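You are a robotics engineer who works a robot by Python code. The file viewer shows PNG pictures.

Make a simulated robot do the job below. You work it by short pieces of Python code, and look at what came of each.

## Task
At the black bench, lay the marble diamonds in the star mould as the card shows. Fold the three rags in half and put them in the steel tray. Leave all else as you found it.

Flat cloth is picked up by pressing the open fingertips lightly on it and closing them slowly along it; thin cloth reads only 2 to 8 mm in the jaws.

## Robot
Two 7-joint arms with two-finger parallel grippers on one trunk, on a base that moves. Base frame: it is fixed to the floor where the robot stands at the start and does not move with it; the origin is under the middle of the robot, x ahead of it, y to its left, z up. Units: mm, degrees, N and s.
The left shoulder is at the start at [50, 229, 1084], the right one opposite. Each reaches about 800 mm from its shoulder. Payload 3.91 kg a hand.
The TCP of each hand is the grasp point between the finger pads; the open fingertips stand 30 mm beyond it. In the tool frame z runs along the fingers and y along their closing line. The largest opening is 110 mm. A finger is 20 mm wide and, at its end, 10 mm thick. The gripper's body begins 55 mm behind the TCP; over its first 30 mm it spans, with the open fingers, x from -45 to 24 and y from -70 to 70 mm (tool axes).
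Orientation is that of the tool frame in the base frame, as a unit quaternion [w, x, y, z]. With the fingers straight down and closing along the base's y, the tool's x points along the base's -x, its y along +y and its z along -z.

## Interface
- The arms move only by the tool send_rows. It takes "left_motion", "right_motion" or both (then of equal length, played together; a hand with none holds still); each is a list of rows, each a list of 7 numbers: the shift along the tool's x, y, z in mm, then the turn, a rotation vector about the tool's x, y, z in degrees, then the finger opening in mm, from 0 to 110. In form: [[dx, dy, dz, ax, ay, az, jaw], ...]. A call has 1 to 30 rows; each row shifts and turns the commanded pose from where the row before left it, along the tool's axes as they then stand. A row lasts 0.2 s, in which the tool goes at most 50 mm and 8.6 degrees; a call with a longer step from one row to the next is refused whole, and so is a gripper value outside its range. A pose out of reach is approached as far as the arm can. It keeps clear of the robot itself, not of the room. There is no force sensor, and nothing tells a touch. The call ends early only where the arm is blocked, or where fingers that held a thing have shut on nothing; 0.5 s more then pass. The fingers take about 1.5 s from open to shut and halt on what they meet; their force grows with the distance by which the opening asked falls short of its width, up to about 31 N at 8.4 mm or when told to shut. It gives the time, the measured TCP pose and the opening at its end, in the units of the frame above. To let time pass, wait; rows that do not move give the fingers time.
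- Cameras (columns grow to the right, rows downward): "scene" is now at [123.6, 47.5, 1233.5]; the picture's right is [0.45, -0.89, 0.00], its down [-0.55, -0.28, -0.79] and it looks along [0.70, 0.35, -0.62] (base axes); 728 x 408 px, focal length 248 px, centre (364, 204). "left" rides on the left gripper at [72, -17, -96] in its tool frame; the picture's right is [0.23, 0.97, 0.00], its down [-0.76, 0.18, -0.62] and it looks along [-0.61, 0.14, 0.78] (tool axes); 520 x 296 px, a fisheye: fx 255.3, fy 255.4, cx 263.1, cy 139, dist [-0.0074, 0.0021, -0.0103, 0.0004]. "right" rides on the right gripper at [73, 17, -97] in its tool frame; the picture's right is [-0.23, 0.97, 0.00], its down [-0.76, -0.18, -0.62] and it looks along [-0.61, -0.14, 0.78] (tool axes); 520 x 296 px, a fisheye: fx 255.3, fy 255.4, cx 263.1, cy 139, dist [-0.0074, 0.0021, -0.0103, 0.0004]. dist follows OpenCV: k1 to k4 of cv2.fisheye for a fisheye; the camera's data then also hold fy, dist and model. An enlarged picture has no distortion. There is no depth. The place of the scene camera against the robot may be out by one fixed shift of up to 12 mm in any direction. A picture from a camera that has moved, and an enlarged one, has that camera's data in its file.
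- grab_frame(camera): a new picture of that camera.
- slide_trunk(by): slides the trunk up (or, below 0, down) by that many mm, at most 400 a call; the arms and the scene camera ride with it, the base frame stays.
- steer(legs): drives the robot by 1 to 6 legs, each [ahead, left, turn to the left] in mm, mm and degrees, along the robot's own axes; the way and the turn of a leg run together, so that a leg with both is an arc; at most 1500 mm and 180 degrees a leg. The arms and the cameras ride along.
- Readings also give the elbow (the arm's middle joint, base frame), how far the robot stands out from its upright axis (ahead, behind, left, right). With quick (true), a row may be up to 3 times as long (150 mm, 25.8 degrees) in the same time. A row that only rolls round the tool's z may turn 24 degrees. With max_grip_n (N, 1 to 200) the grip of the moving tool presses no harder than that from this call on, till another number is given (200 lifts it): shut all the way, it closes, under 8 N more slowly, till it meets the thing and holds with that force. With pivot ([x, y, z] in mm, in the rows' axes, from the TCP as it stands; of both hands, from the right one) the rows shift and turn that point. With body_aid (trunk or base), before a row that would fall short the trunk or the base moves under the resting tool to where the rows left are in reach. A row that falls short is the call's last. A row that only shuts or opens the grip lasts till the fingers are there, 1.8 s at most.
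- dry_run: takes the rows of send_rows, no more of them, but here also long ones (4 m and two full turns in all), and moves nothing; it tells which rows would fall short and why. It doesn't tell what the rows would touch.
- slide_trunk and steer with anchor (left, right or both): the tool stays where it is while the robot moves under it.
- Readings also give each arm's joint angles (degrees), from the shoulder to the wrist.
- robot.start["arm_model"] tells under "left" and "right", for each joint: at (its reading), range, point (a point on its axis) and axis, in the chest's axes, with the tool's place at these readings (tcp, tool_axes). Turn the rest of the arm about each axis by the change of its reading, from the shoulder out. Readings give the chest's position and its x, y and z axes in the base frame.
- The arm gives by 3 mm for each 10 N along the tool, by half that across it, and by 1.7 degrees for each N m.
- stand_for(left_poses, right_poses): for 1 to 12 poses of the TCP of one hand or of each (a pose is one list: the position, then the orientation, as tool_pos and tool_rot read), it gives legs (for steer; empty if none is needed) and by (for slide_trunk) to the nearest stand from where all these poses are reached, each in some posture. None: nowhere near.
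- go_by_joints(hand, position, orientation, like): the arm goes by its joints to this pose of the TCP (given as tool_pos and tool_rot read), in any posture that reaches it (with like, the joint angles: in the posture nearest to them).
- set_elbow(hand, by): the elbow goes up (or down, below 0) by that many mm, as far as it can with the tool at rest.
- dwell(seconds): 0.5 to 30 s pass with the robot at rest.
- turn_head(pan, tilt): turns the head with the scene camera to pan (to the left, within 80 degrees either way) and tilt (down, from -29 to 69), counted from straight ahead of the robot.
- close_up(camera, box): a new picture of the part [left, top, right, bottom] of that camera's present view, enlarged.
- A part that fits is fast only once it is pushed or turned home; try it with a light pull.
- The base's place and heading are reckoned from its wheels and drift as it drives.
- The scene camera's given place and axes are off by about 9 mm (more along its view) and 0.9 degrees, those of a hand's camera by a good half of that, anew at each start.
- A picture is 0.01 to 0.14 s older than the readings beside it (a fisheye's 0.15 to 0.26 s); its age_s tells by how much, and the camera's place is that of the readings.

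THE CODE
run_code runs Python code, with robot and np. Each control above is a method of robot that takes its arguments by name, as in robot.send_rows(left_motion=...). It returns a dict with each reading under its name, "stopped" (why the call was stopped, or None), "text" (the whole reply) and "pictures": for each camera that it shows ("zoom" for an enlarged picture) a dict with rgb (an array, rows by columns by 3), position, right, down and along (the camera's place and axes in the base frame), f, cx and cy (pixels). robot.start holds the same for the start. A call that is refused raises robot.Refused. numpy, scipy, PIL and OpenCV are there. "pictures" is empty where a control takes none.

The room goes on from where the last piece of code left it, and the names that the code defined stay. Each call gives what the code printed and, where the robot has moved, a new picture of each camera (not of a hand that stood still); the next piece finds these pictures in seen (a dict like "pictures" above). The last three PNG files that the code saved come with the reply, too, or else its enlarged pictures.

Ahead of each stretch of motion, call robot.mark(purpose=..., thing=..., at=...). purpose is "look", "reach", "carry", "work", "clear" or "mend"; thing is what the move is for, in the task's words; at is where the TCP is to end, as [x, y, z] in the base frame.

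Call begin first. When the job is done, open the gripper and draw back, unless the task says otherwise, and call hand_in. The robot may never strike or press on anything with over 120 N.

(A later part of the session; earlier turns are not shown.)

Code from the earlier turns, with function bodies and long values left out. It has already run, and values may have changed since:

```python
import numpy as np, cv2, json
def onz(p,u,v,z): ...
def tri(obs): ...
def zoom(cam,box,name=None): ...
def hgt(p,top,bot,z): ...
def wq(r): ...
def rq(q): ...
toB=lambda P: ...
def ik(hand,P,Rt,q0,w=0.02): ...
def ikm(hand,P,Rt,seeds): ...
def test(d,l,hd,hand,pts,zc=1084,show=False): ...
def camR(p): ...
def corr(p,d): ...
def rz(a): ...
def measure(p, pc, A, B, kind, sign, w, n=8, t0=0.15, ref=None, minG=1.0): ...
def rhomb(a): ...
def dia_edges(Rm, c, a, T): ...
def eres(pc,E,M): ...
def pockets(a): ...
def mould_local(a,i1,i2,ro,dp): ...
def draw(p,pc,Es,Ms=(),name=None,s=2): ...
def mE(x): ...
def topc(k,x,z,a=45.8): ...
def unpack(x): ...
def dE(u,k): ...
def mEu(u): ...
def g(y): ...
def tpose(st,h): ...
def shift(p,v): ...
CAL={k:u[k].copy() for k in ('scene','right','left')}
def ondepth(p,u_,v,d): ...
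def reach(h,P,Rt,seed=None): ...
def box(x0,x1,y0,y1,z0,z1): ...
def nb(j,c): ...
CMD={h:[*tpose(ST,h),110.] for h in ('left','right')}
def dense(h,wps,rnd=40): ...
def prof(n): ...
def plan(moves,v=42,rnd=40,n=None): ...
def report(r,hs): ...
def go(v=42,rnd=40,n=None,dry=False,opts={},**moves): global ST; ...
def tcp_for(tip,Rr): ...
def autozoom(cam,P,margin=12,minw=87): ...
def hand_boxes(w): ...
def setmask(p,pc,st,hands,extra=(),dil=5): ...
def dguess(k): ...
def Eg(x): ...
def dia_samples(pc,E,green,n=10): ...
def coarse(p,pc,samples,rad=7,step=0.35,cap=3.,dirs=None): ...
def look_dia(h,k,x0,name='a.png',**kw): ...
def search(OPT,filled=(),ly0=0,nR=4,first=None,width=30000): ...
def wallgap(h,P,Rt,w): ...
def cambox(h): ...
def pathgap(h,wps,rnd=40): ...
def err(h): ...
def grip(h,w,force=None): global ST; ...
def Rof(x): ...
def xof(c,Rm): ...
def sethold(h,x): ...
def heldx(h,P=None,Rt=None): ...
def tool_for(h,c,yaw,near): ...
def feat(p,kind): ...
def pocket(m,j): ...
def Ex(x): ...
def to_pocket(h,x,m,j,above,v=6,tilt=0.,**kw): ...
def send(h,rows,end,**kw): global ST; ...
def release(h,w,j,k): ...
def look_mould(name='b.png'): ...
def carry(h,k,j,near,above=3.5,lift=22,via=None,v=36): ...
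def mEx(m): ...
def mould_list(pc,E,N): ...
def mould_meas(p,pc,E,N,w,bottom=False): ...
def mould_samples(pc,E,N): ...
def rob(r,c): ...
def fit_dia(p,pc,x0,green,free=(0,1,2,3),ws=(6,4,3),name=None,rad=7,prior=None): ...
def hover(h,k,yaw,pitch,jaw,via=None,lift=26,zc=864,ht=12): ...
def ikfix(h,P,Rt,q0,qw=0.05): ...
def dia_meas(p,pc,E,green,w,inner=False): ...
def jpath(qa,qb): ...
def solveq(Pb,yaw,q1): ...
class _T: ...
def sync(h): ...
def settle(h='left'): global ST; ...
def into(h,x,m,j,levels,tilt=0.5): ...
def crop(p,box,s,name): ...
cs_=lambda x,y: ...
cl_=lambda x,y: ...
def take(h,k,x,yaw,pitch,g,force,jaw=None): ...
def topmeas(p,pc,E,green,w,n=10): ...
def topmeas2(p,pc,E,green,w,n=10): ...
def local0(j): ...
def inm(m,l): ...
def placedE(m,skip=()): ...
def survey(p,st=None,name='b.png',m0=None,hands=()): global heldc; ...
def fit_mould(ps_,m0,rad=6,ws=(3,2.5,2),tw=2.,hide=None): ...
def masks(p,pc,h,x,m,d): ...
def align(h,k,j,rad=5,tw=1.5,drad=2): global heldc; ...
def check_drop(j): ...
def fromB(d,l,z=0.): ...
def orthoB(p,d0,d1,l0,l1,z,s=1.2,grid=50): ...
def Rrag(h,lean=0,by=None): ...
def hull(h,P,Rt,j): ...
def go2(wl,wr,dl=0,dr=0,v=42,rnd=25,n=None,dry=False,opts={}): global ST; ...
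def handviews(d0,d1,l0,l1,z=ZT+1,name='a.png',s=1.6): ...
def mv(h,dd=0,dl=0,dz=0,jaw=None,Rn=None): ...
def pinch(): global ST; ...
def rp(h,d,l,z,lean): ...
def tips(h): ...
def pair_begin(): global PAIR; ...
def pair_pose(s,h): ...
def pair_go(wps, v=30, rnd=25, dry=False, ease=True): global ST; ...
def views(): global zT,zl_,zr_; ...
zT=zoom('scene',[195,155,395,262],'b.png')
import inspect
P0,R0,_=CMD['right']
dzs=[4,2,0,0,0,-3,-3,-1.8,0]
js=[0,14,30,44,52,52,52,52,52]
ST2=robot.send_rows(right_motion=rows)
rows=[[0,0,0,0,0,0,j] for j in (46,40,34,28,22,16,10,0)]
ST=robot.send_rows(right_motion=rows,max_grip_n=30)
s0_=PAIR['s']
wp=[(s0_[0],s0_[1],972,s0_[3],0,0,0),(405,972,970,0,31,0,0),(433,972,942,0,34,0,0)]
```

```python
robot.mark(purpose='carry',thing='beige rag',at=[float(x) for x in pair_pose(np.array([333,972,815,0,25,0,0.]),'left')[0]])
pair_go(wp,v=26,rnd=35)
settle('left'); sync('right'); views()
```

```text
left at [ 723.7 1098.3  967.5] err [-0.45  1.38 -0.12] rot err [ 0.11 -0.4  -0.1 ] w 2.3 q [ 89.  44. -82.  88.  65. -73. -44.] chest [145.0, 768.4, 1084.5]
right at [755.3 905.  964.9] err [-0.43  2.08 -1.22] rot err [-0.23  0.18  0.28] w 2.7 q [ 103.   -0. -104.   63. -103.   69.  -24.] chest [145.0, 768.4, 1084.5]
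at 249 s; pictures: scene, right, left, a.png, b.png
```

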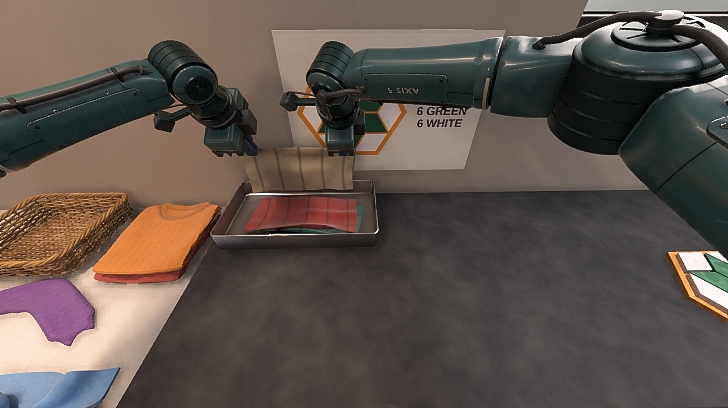

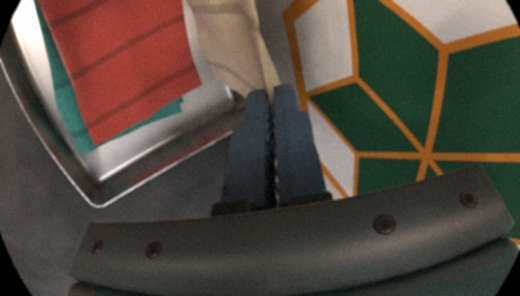

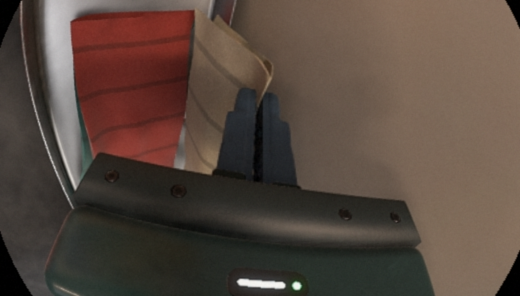

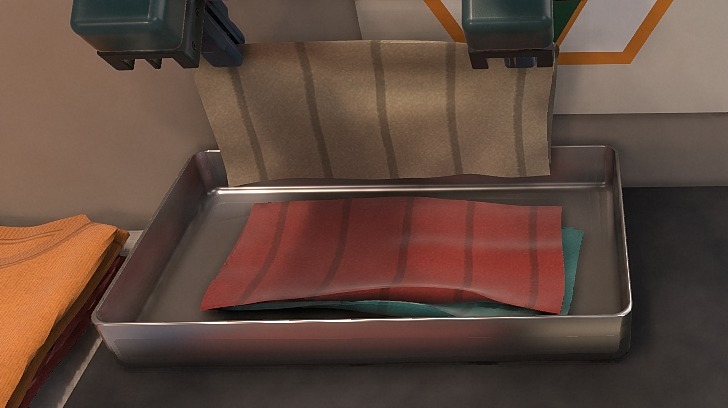

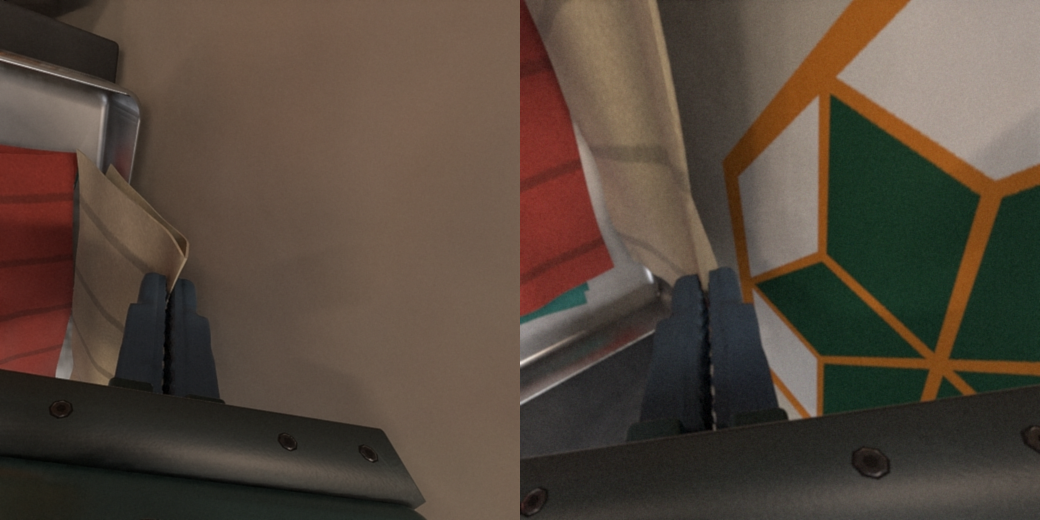

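```python
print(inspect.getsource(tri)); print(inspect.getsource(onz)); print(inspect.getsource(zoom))
zc=corr(zT,CAL['scene'])
for nm,px,zz in [('red near L',(201,309),806),('red near R',(562,314),806),('red far L',(254,204),804),('red far R',(562,207),804),('red far mid',(410,196),806),('red crease mid',(400,288),815),('teal near mid',(400,315),802),('teal far R',(584,231),800),('teal near R',(571,315),800)]:
    print(nm,np.round(toB(onz(zc,px,zz)),1) if True else '')
za=zoom('left',[50,0,230,180],'c.png'); zb=zoom('right',[20,0,220,200],'d.png'); zs=zoom('scene',[235,185,375,245],'e.png')
```

```text
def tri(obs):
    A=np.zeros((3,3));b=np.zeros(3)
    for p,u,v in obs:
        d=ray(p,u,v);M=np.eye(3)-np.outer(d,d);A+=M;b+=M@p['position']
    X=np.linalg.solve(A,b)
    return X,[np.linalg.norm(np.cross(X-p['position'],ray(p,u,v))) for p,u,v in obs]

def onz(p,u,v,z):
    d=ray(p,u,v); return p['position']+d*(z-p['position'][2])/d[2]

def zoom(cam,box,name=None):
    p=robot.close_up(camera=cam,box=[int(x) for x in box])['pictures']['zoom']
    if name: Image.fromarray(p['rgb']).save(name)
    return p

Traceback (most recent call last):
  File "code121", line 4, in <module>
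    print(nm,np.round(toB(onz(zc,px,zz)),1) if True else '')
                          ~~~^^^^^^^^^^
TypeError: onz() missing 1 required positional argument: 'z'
at 249 s; pictures: none, as the robot has not moved
```

```python
for nm,px,zz in [('red near L',(201,309),806),('red near R',(562,314),806),('red far L',(254,204),804),('red far R',(562,207),804),('red far mid',(410,196),806),('red crease mid',(400,288),815),('teal near mid',(400,315),802),('teal far R',(584,231),800),('teal near R',(571,315),800)]:
    print(nm,np.round(toB(onz(zc,*px,zz)),1))
za=zoom('left',[50,0,230,180],'c.png'); zb=zoom('right',[20,0,220,200],'d.png'); zs=zoom('scene',[235,185,375,245],'e.png')
```

```text
red near L [ 321.2 1099.6]
red near R [312.6 850.2]
red far L [ 439.5 1099.4]
red far R [431.8 851.1]
red far mid [445.5 974.6]
red crease mid [330.5 962.6]
teal near mid [317.1 962.4]
teal far R [406.7 833.8]
teal near R [317.2 844.1]
at 249 s; pictures: c.png, d.png, e.png
```

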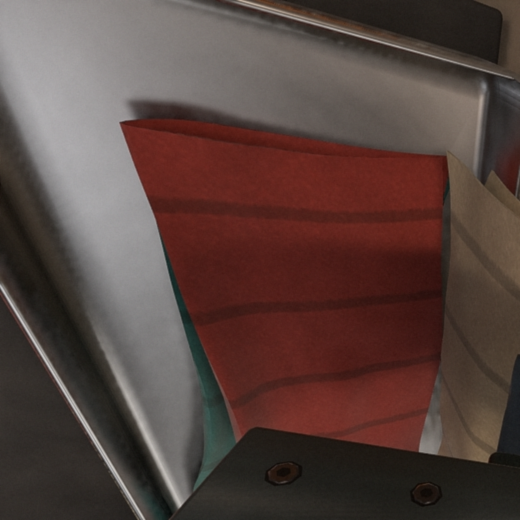

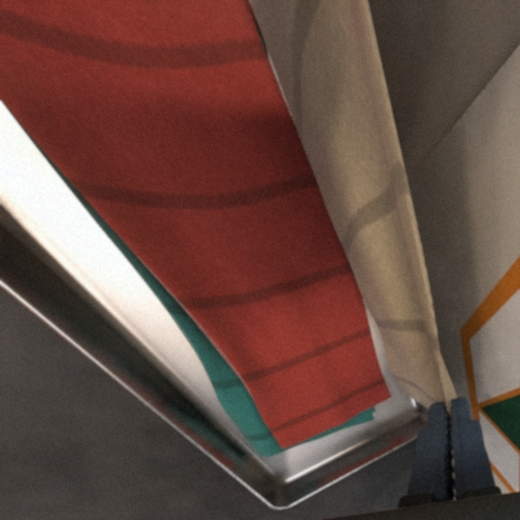

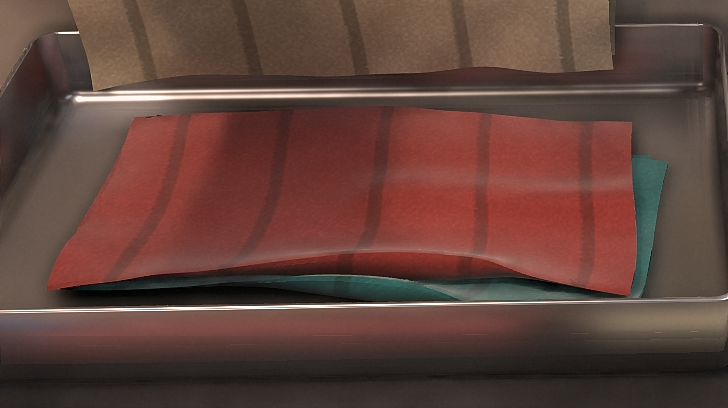

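```python
pair_go([(439,972,925,0,35,0,0),(423,972,914,0,34,0,0),(404,972,900,0,33,0,0),(385,972,882,0,31,0,0),(361,972,860,0,28,0,0),(344,972,837,0,26,0,0),(336,972,818,0,25,0,0)],v=12,rnd=8)
settle('left'); sync('right'); views()
```

```text
left at [ 632.4 1083.5  846.2] err [-0.1   1.01  0.2 ] rot err [-0.31 -0.42 -0.15] w 2.3 q [ 80.  52. -89. 105.  61. -70. -32.] chest [144.8, 768.3, 1083.2]
right at [662.7 889.2 844.5] err [-1.13  0.75  0.13] rot err [-0.12  0.26  0.28] w 2.7 q [  96.    4. -110.   82. -107.   67.   -7.] chest [144.8, 768.3, 1083.2]
at 254 s; pictures: scene, right, left, a.png, b.png
```

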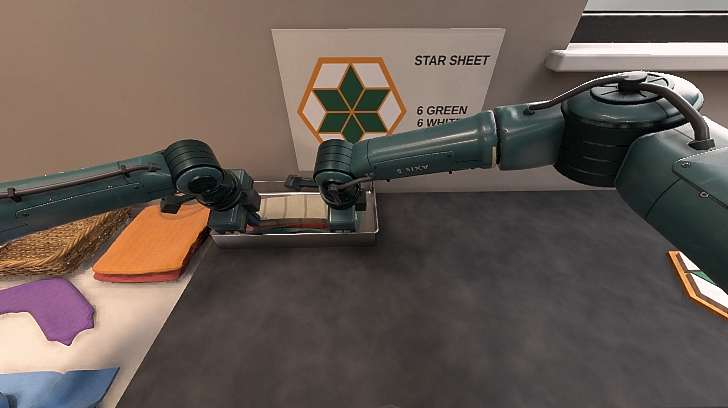

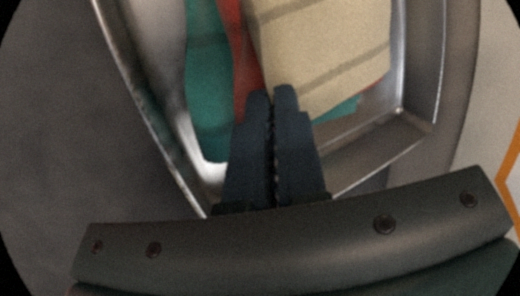

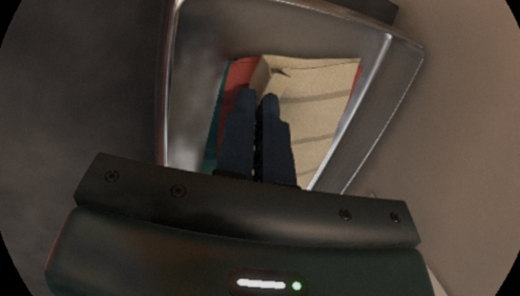

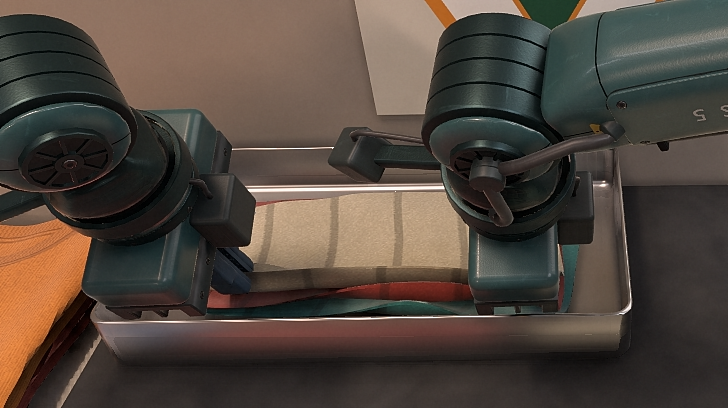

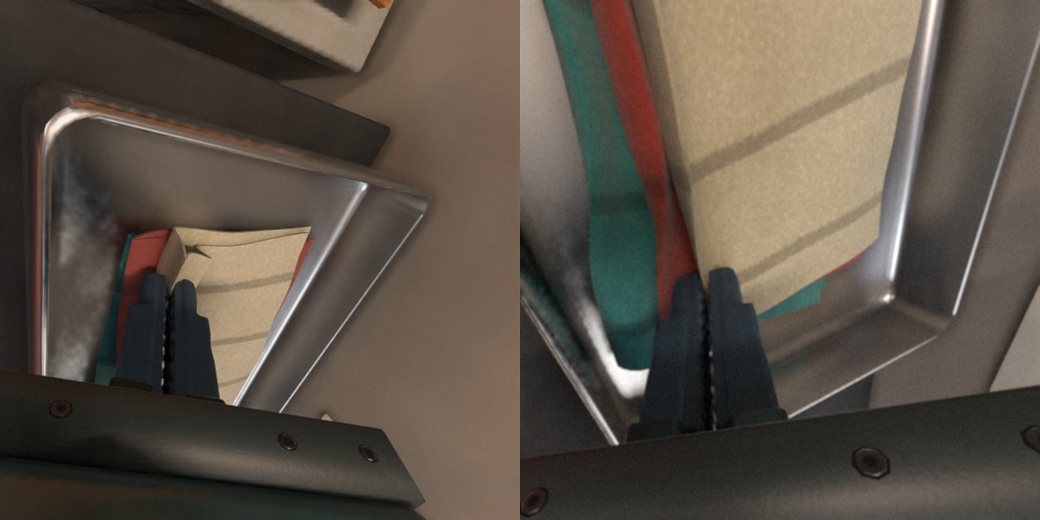

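```python
robot.mark(purpose='clear',thing='beige rag',at=[float(x) for x in pair_pose(np.array([313,972,879,0,22,0,20.]),'left')[0]])
ST=robot.send_rows(left_motion=[[0,0,0,0,0,0,16]],right_motion=[[0,0,0,0,0,0,16]])
for h in CMD: CMD[h][2]=16
PAIR['s'][6]=16
pair_go([(326,972,842,0,25,0,16),(313,972,879,0,22,0,20)],v=14,rnd=10)
settle('left'); sync('right'); views()
```

```text
left at [ 610.3 1080.6  907.5] err [-0.95  1.46 -0.15] rot err [-0.19 -0.49 -0.01] w 18.3 q [ 86.  55. -85. 109.  70. -79. -34.] chest [144.9, 768.3, 1083.1]
right at [641.5 886.1 905.9] err [-0.99  1.02 -0.08] rot err [-0.07  0.08  0.31] w 18.7 q [ 102.    6. -105.   86.  -99.   74.   -9.] chest [144.9, 768.3, 1083.1]
at 256 s; pictures: scene, right, left, a.png, b.png
```

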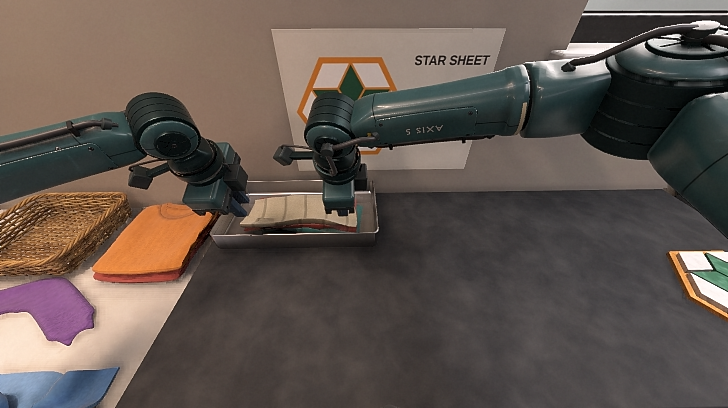

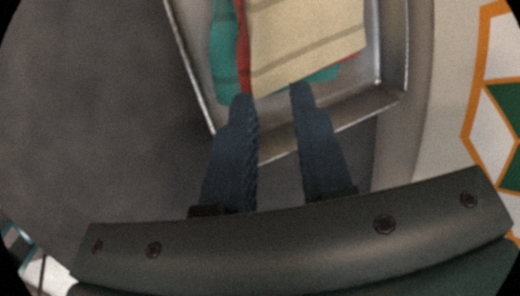

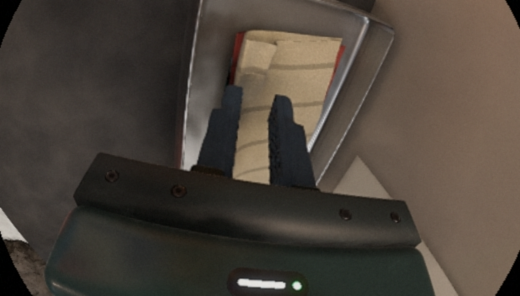

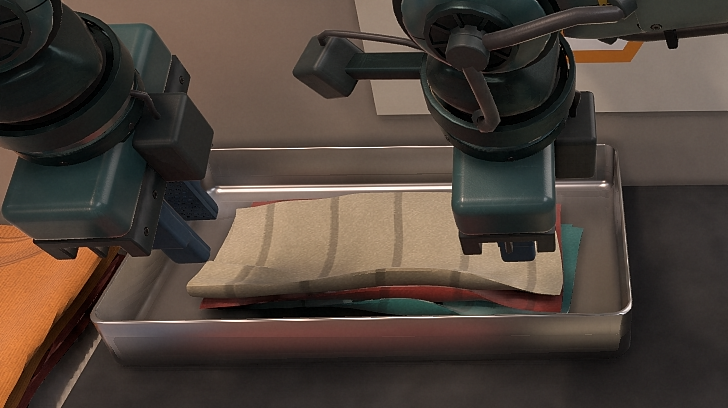

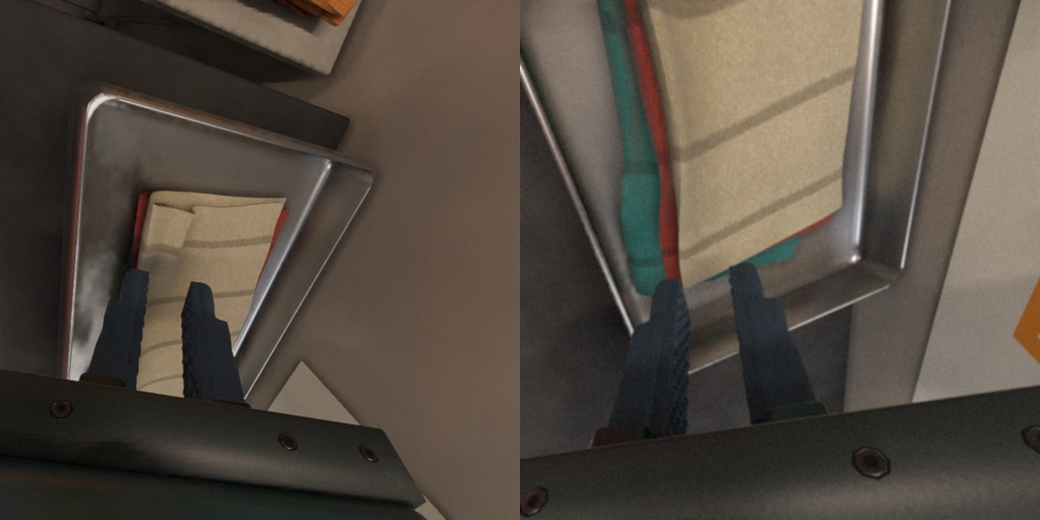

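```python
za=zoom('left',[215,15,355,125],'c.png'); zs=zoom('scene',[232,188,322,240],'d.png'); zb=zoom('right',[195,0,385,130],'e.png')
```

```text
at 256 s; pictures: c.png, d.png, e.png
```

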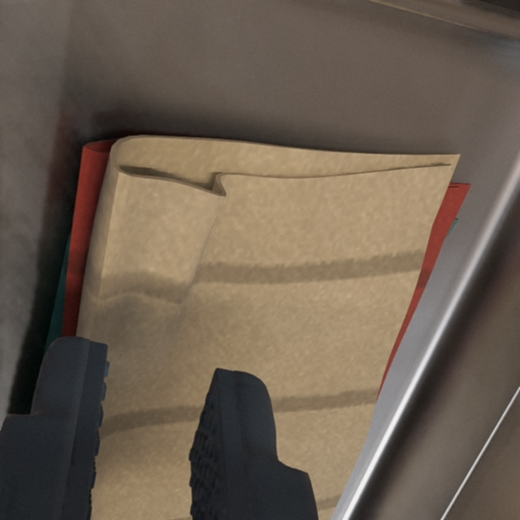

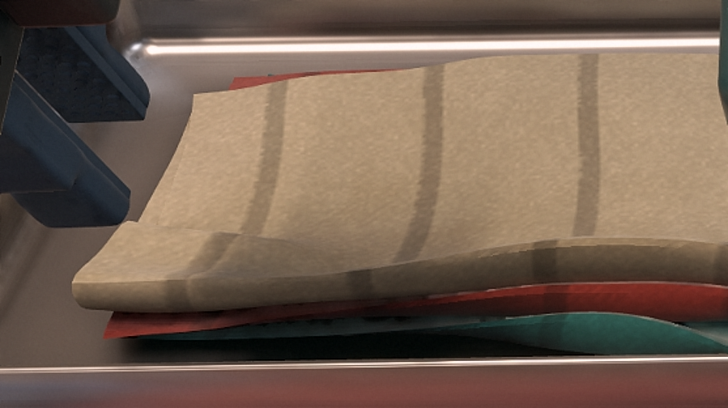

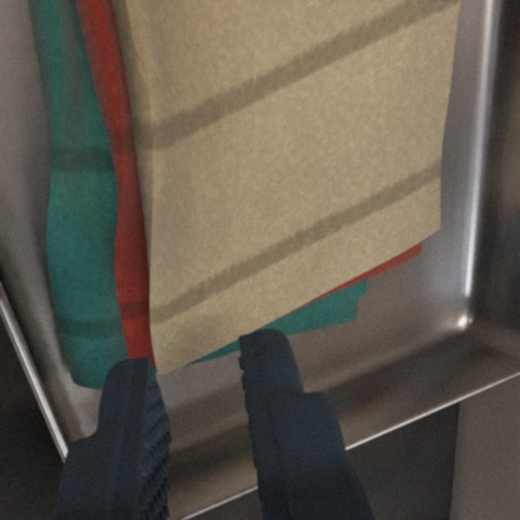

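```python
zs2=zoom('scene',[262,186,372,248],'d.png'); za2=zoom('left',[205,90,315,200],'c.png'); zb2=zoom('right',[190,0,300,110],'e.png')
for nm,p,c in [('s',zs2,'scene'),('l',za2,'left'),('r',zb2,'right')]:
    q=corr(p,CAL[c]); print(nm,toB(q['position']),q['position'][2])
```

```text
s [-66.18 839.54] 1205.1356948598693
l [ 244.01 1155.12] 999.0105539987406
r [277.02 942.52] 991.2954242345858
at 256 s; pictures: d.png, c.png, e.png
```

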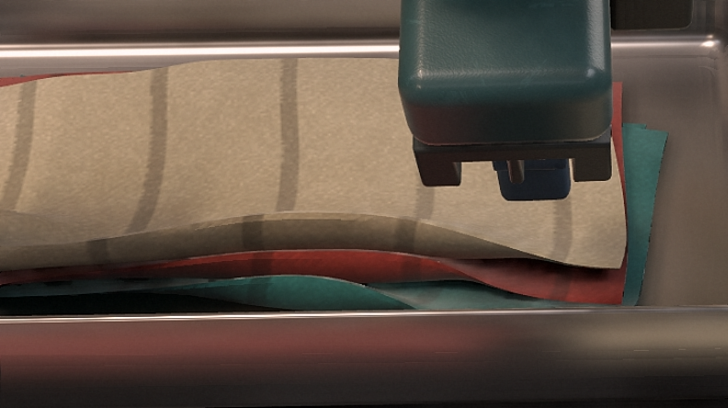

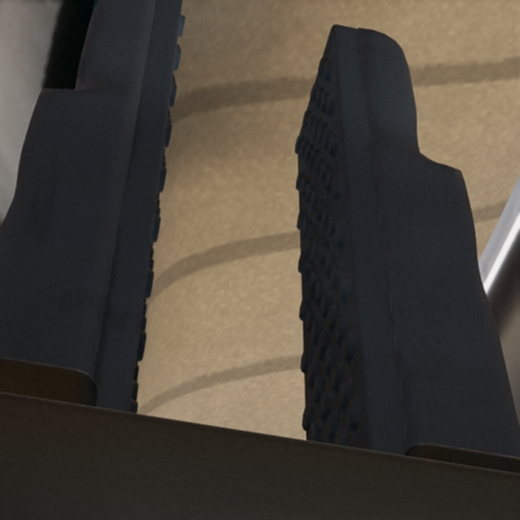

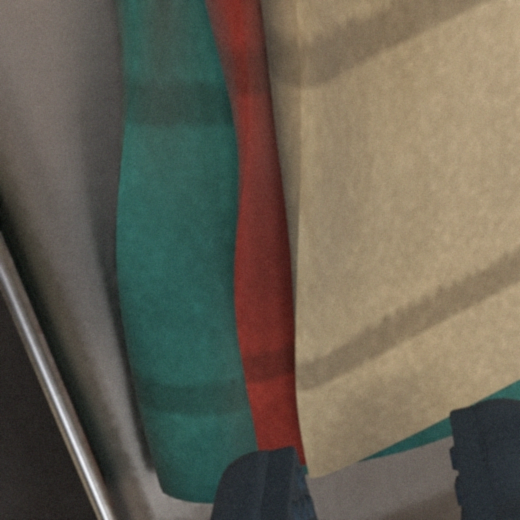

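```python
s_=corr(zs2,CAL['scene']); r_=corr(zb2,CAL['right']); l_=corr(za2,CAL['left'])
for nm,obs in [('beige stripe4 crease top',[(s_,408,219),(r_,302,65)]),('beige right crease corner',[(s_,621,267),(r_,311,478)]),('beige stripe5 crease',[(s_,562,261),(r_,300,375)]),('red stripe4',[(s_,411,264),(r_,245,75)])]:
    X,e=tri(obs); print(nm,np.round(toB(X),1),round(X[2],1),np.round(e,1))
for zz in (825,830,835,840,845): print(zz,toB(onz(s_,255,216,zz)),toB(onz(l_,150,290,zz)))
```

```text
beige stripe4 crease top [327.7 920.4] 832.8 [1.1 1.1]
beige right crease corner [316.2 850.5] 820.9 [0.9 0.9]
beige stripe5 crease [319.5 870.3] 820.3 [0.5 0.5]
red stripe4 [322.9 919.8] 817.0 [1.9 1.9]
825 [337.4  974.81] [333.18 978.26]
830 [332.09 973.03] [330.62 983.34]
835 [326.78 971.25] [328.06 988.43]
840 [321.47 969.47] [325.5  993.51]
845 [316.17 967.69] [322.93 998.59]
at 256 s; pictures: none, as the robot has not moved
```

```python
fin=(200,900,965,0,8,210,80)
pair_go([(295,968,905,0,20,10,26),fin],v=36,rnd=20,dry=True)
print([np.round(np.r_[toB(pair_pose(np.array(fin,float),h)[0]),pair_pose(np.array(fin,float),h)[0][2]]) for h in CMD])
```

```text
10 every row is in reach
[array([ 196., 1103.,  996.]), array([196., 697., 994.])]
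at 256 s; pictures: scene
```

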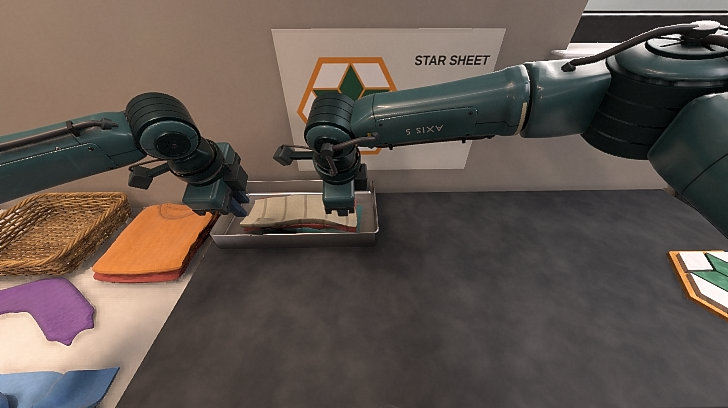

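```python
robot.mark(purpose='clear',thing='steel tray',at=[float(x) for x in pair_pose(np.array(fin,float),'left')[0]])
pair_go([(295,968,905,0,20,10,26),fin],v=36,rnd=20)
settle('left'); sync('right')
zT=zoom('scene',[200,168,390,262],'a.png'); zM=zoom('scene',[600,220,728,340],'b.png'); zR=zoom('right',[170,0,470,220],'c.png')
```

```text
left at [ 500.9 1096.7  994.8] err [-0.78  1.41 -0.8 ] rot err [-0.27 -0.15  0.27] w 80.7 q [  97.   65.  -78.  119.   95. -100.  -34.] chest [145.0, 768.4, 1083.0]
right at [565.3 695.1 994.7] err [0.13 1.37 0.88] rot err [-0.18  0.42  0.22] w 80.7 q [113.  42. -97. 116. -78.  88. -18.] chest [145.0, 768.4, 1083.0]
at 260 s; pictures: scene, right, left, a.png, b.png, c.png
```

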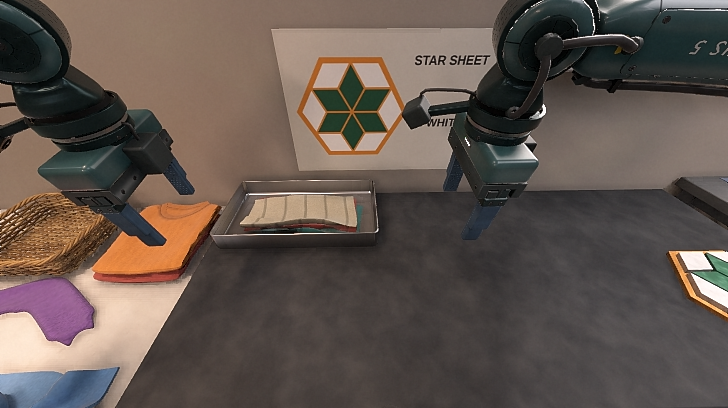

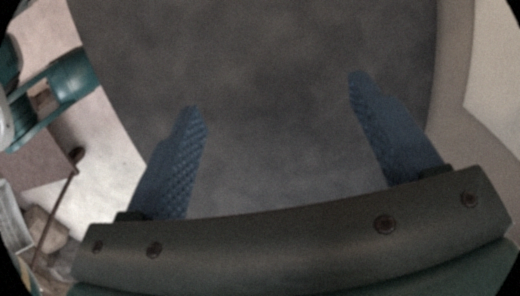

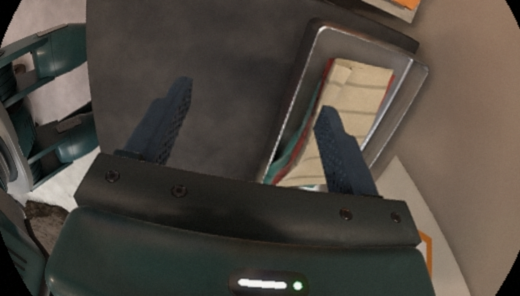

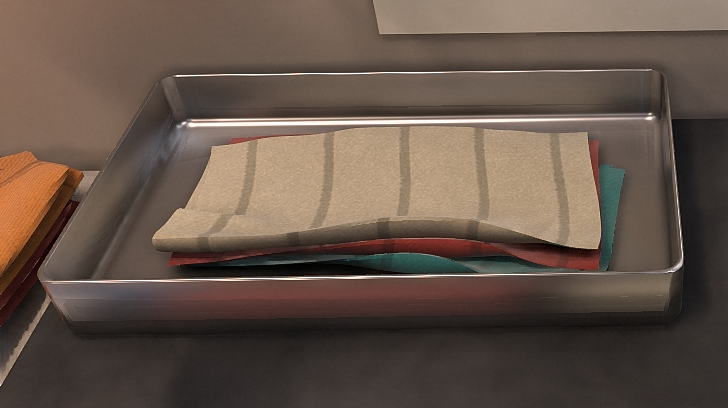

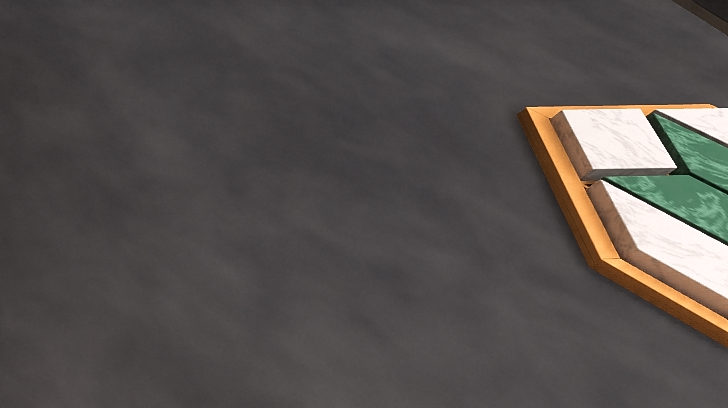

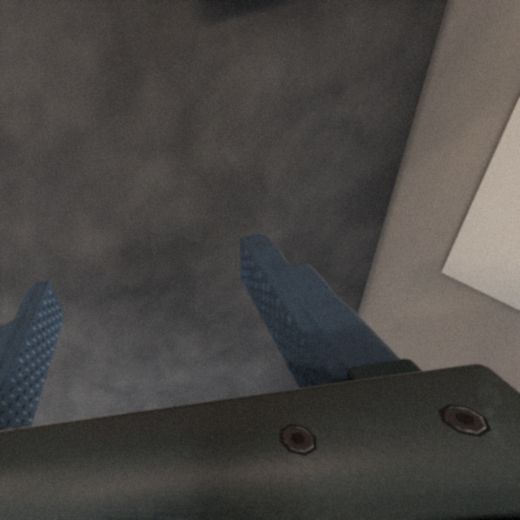

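Request:
hand_in()

```text
Handed in.
```

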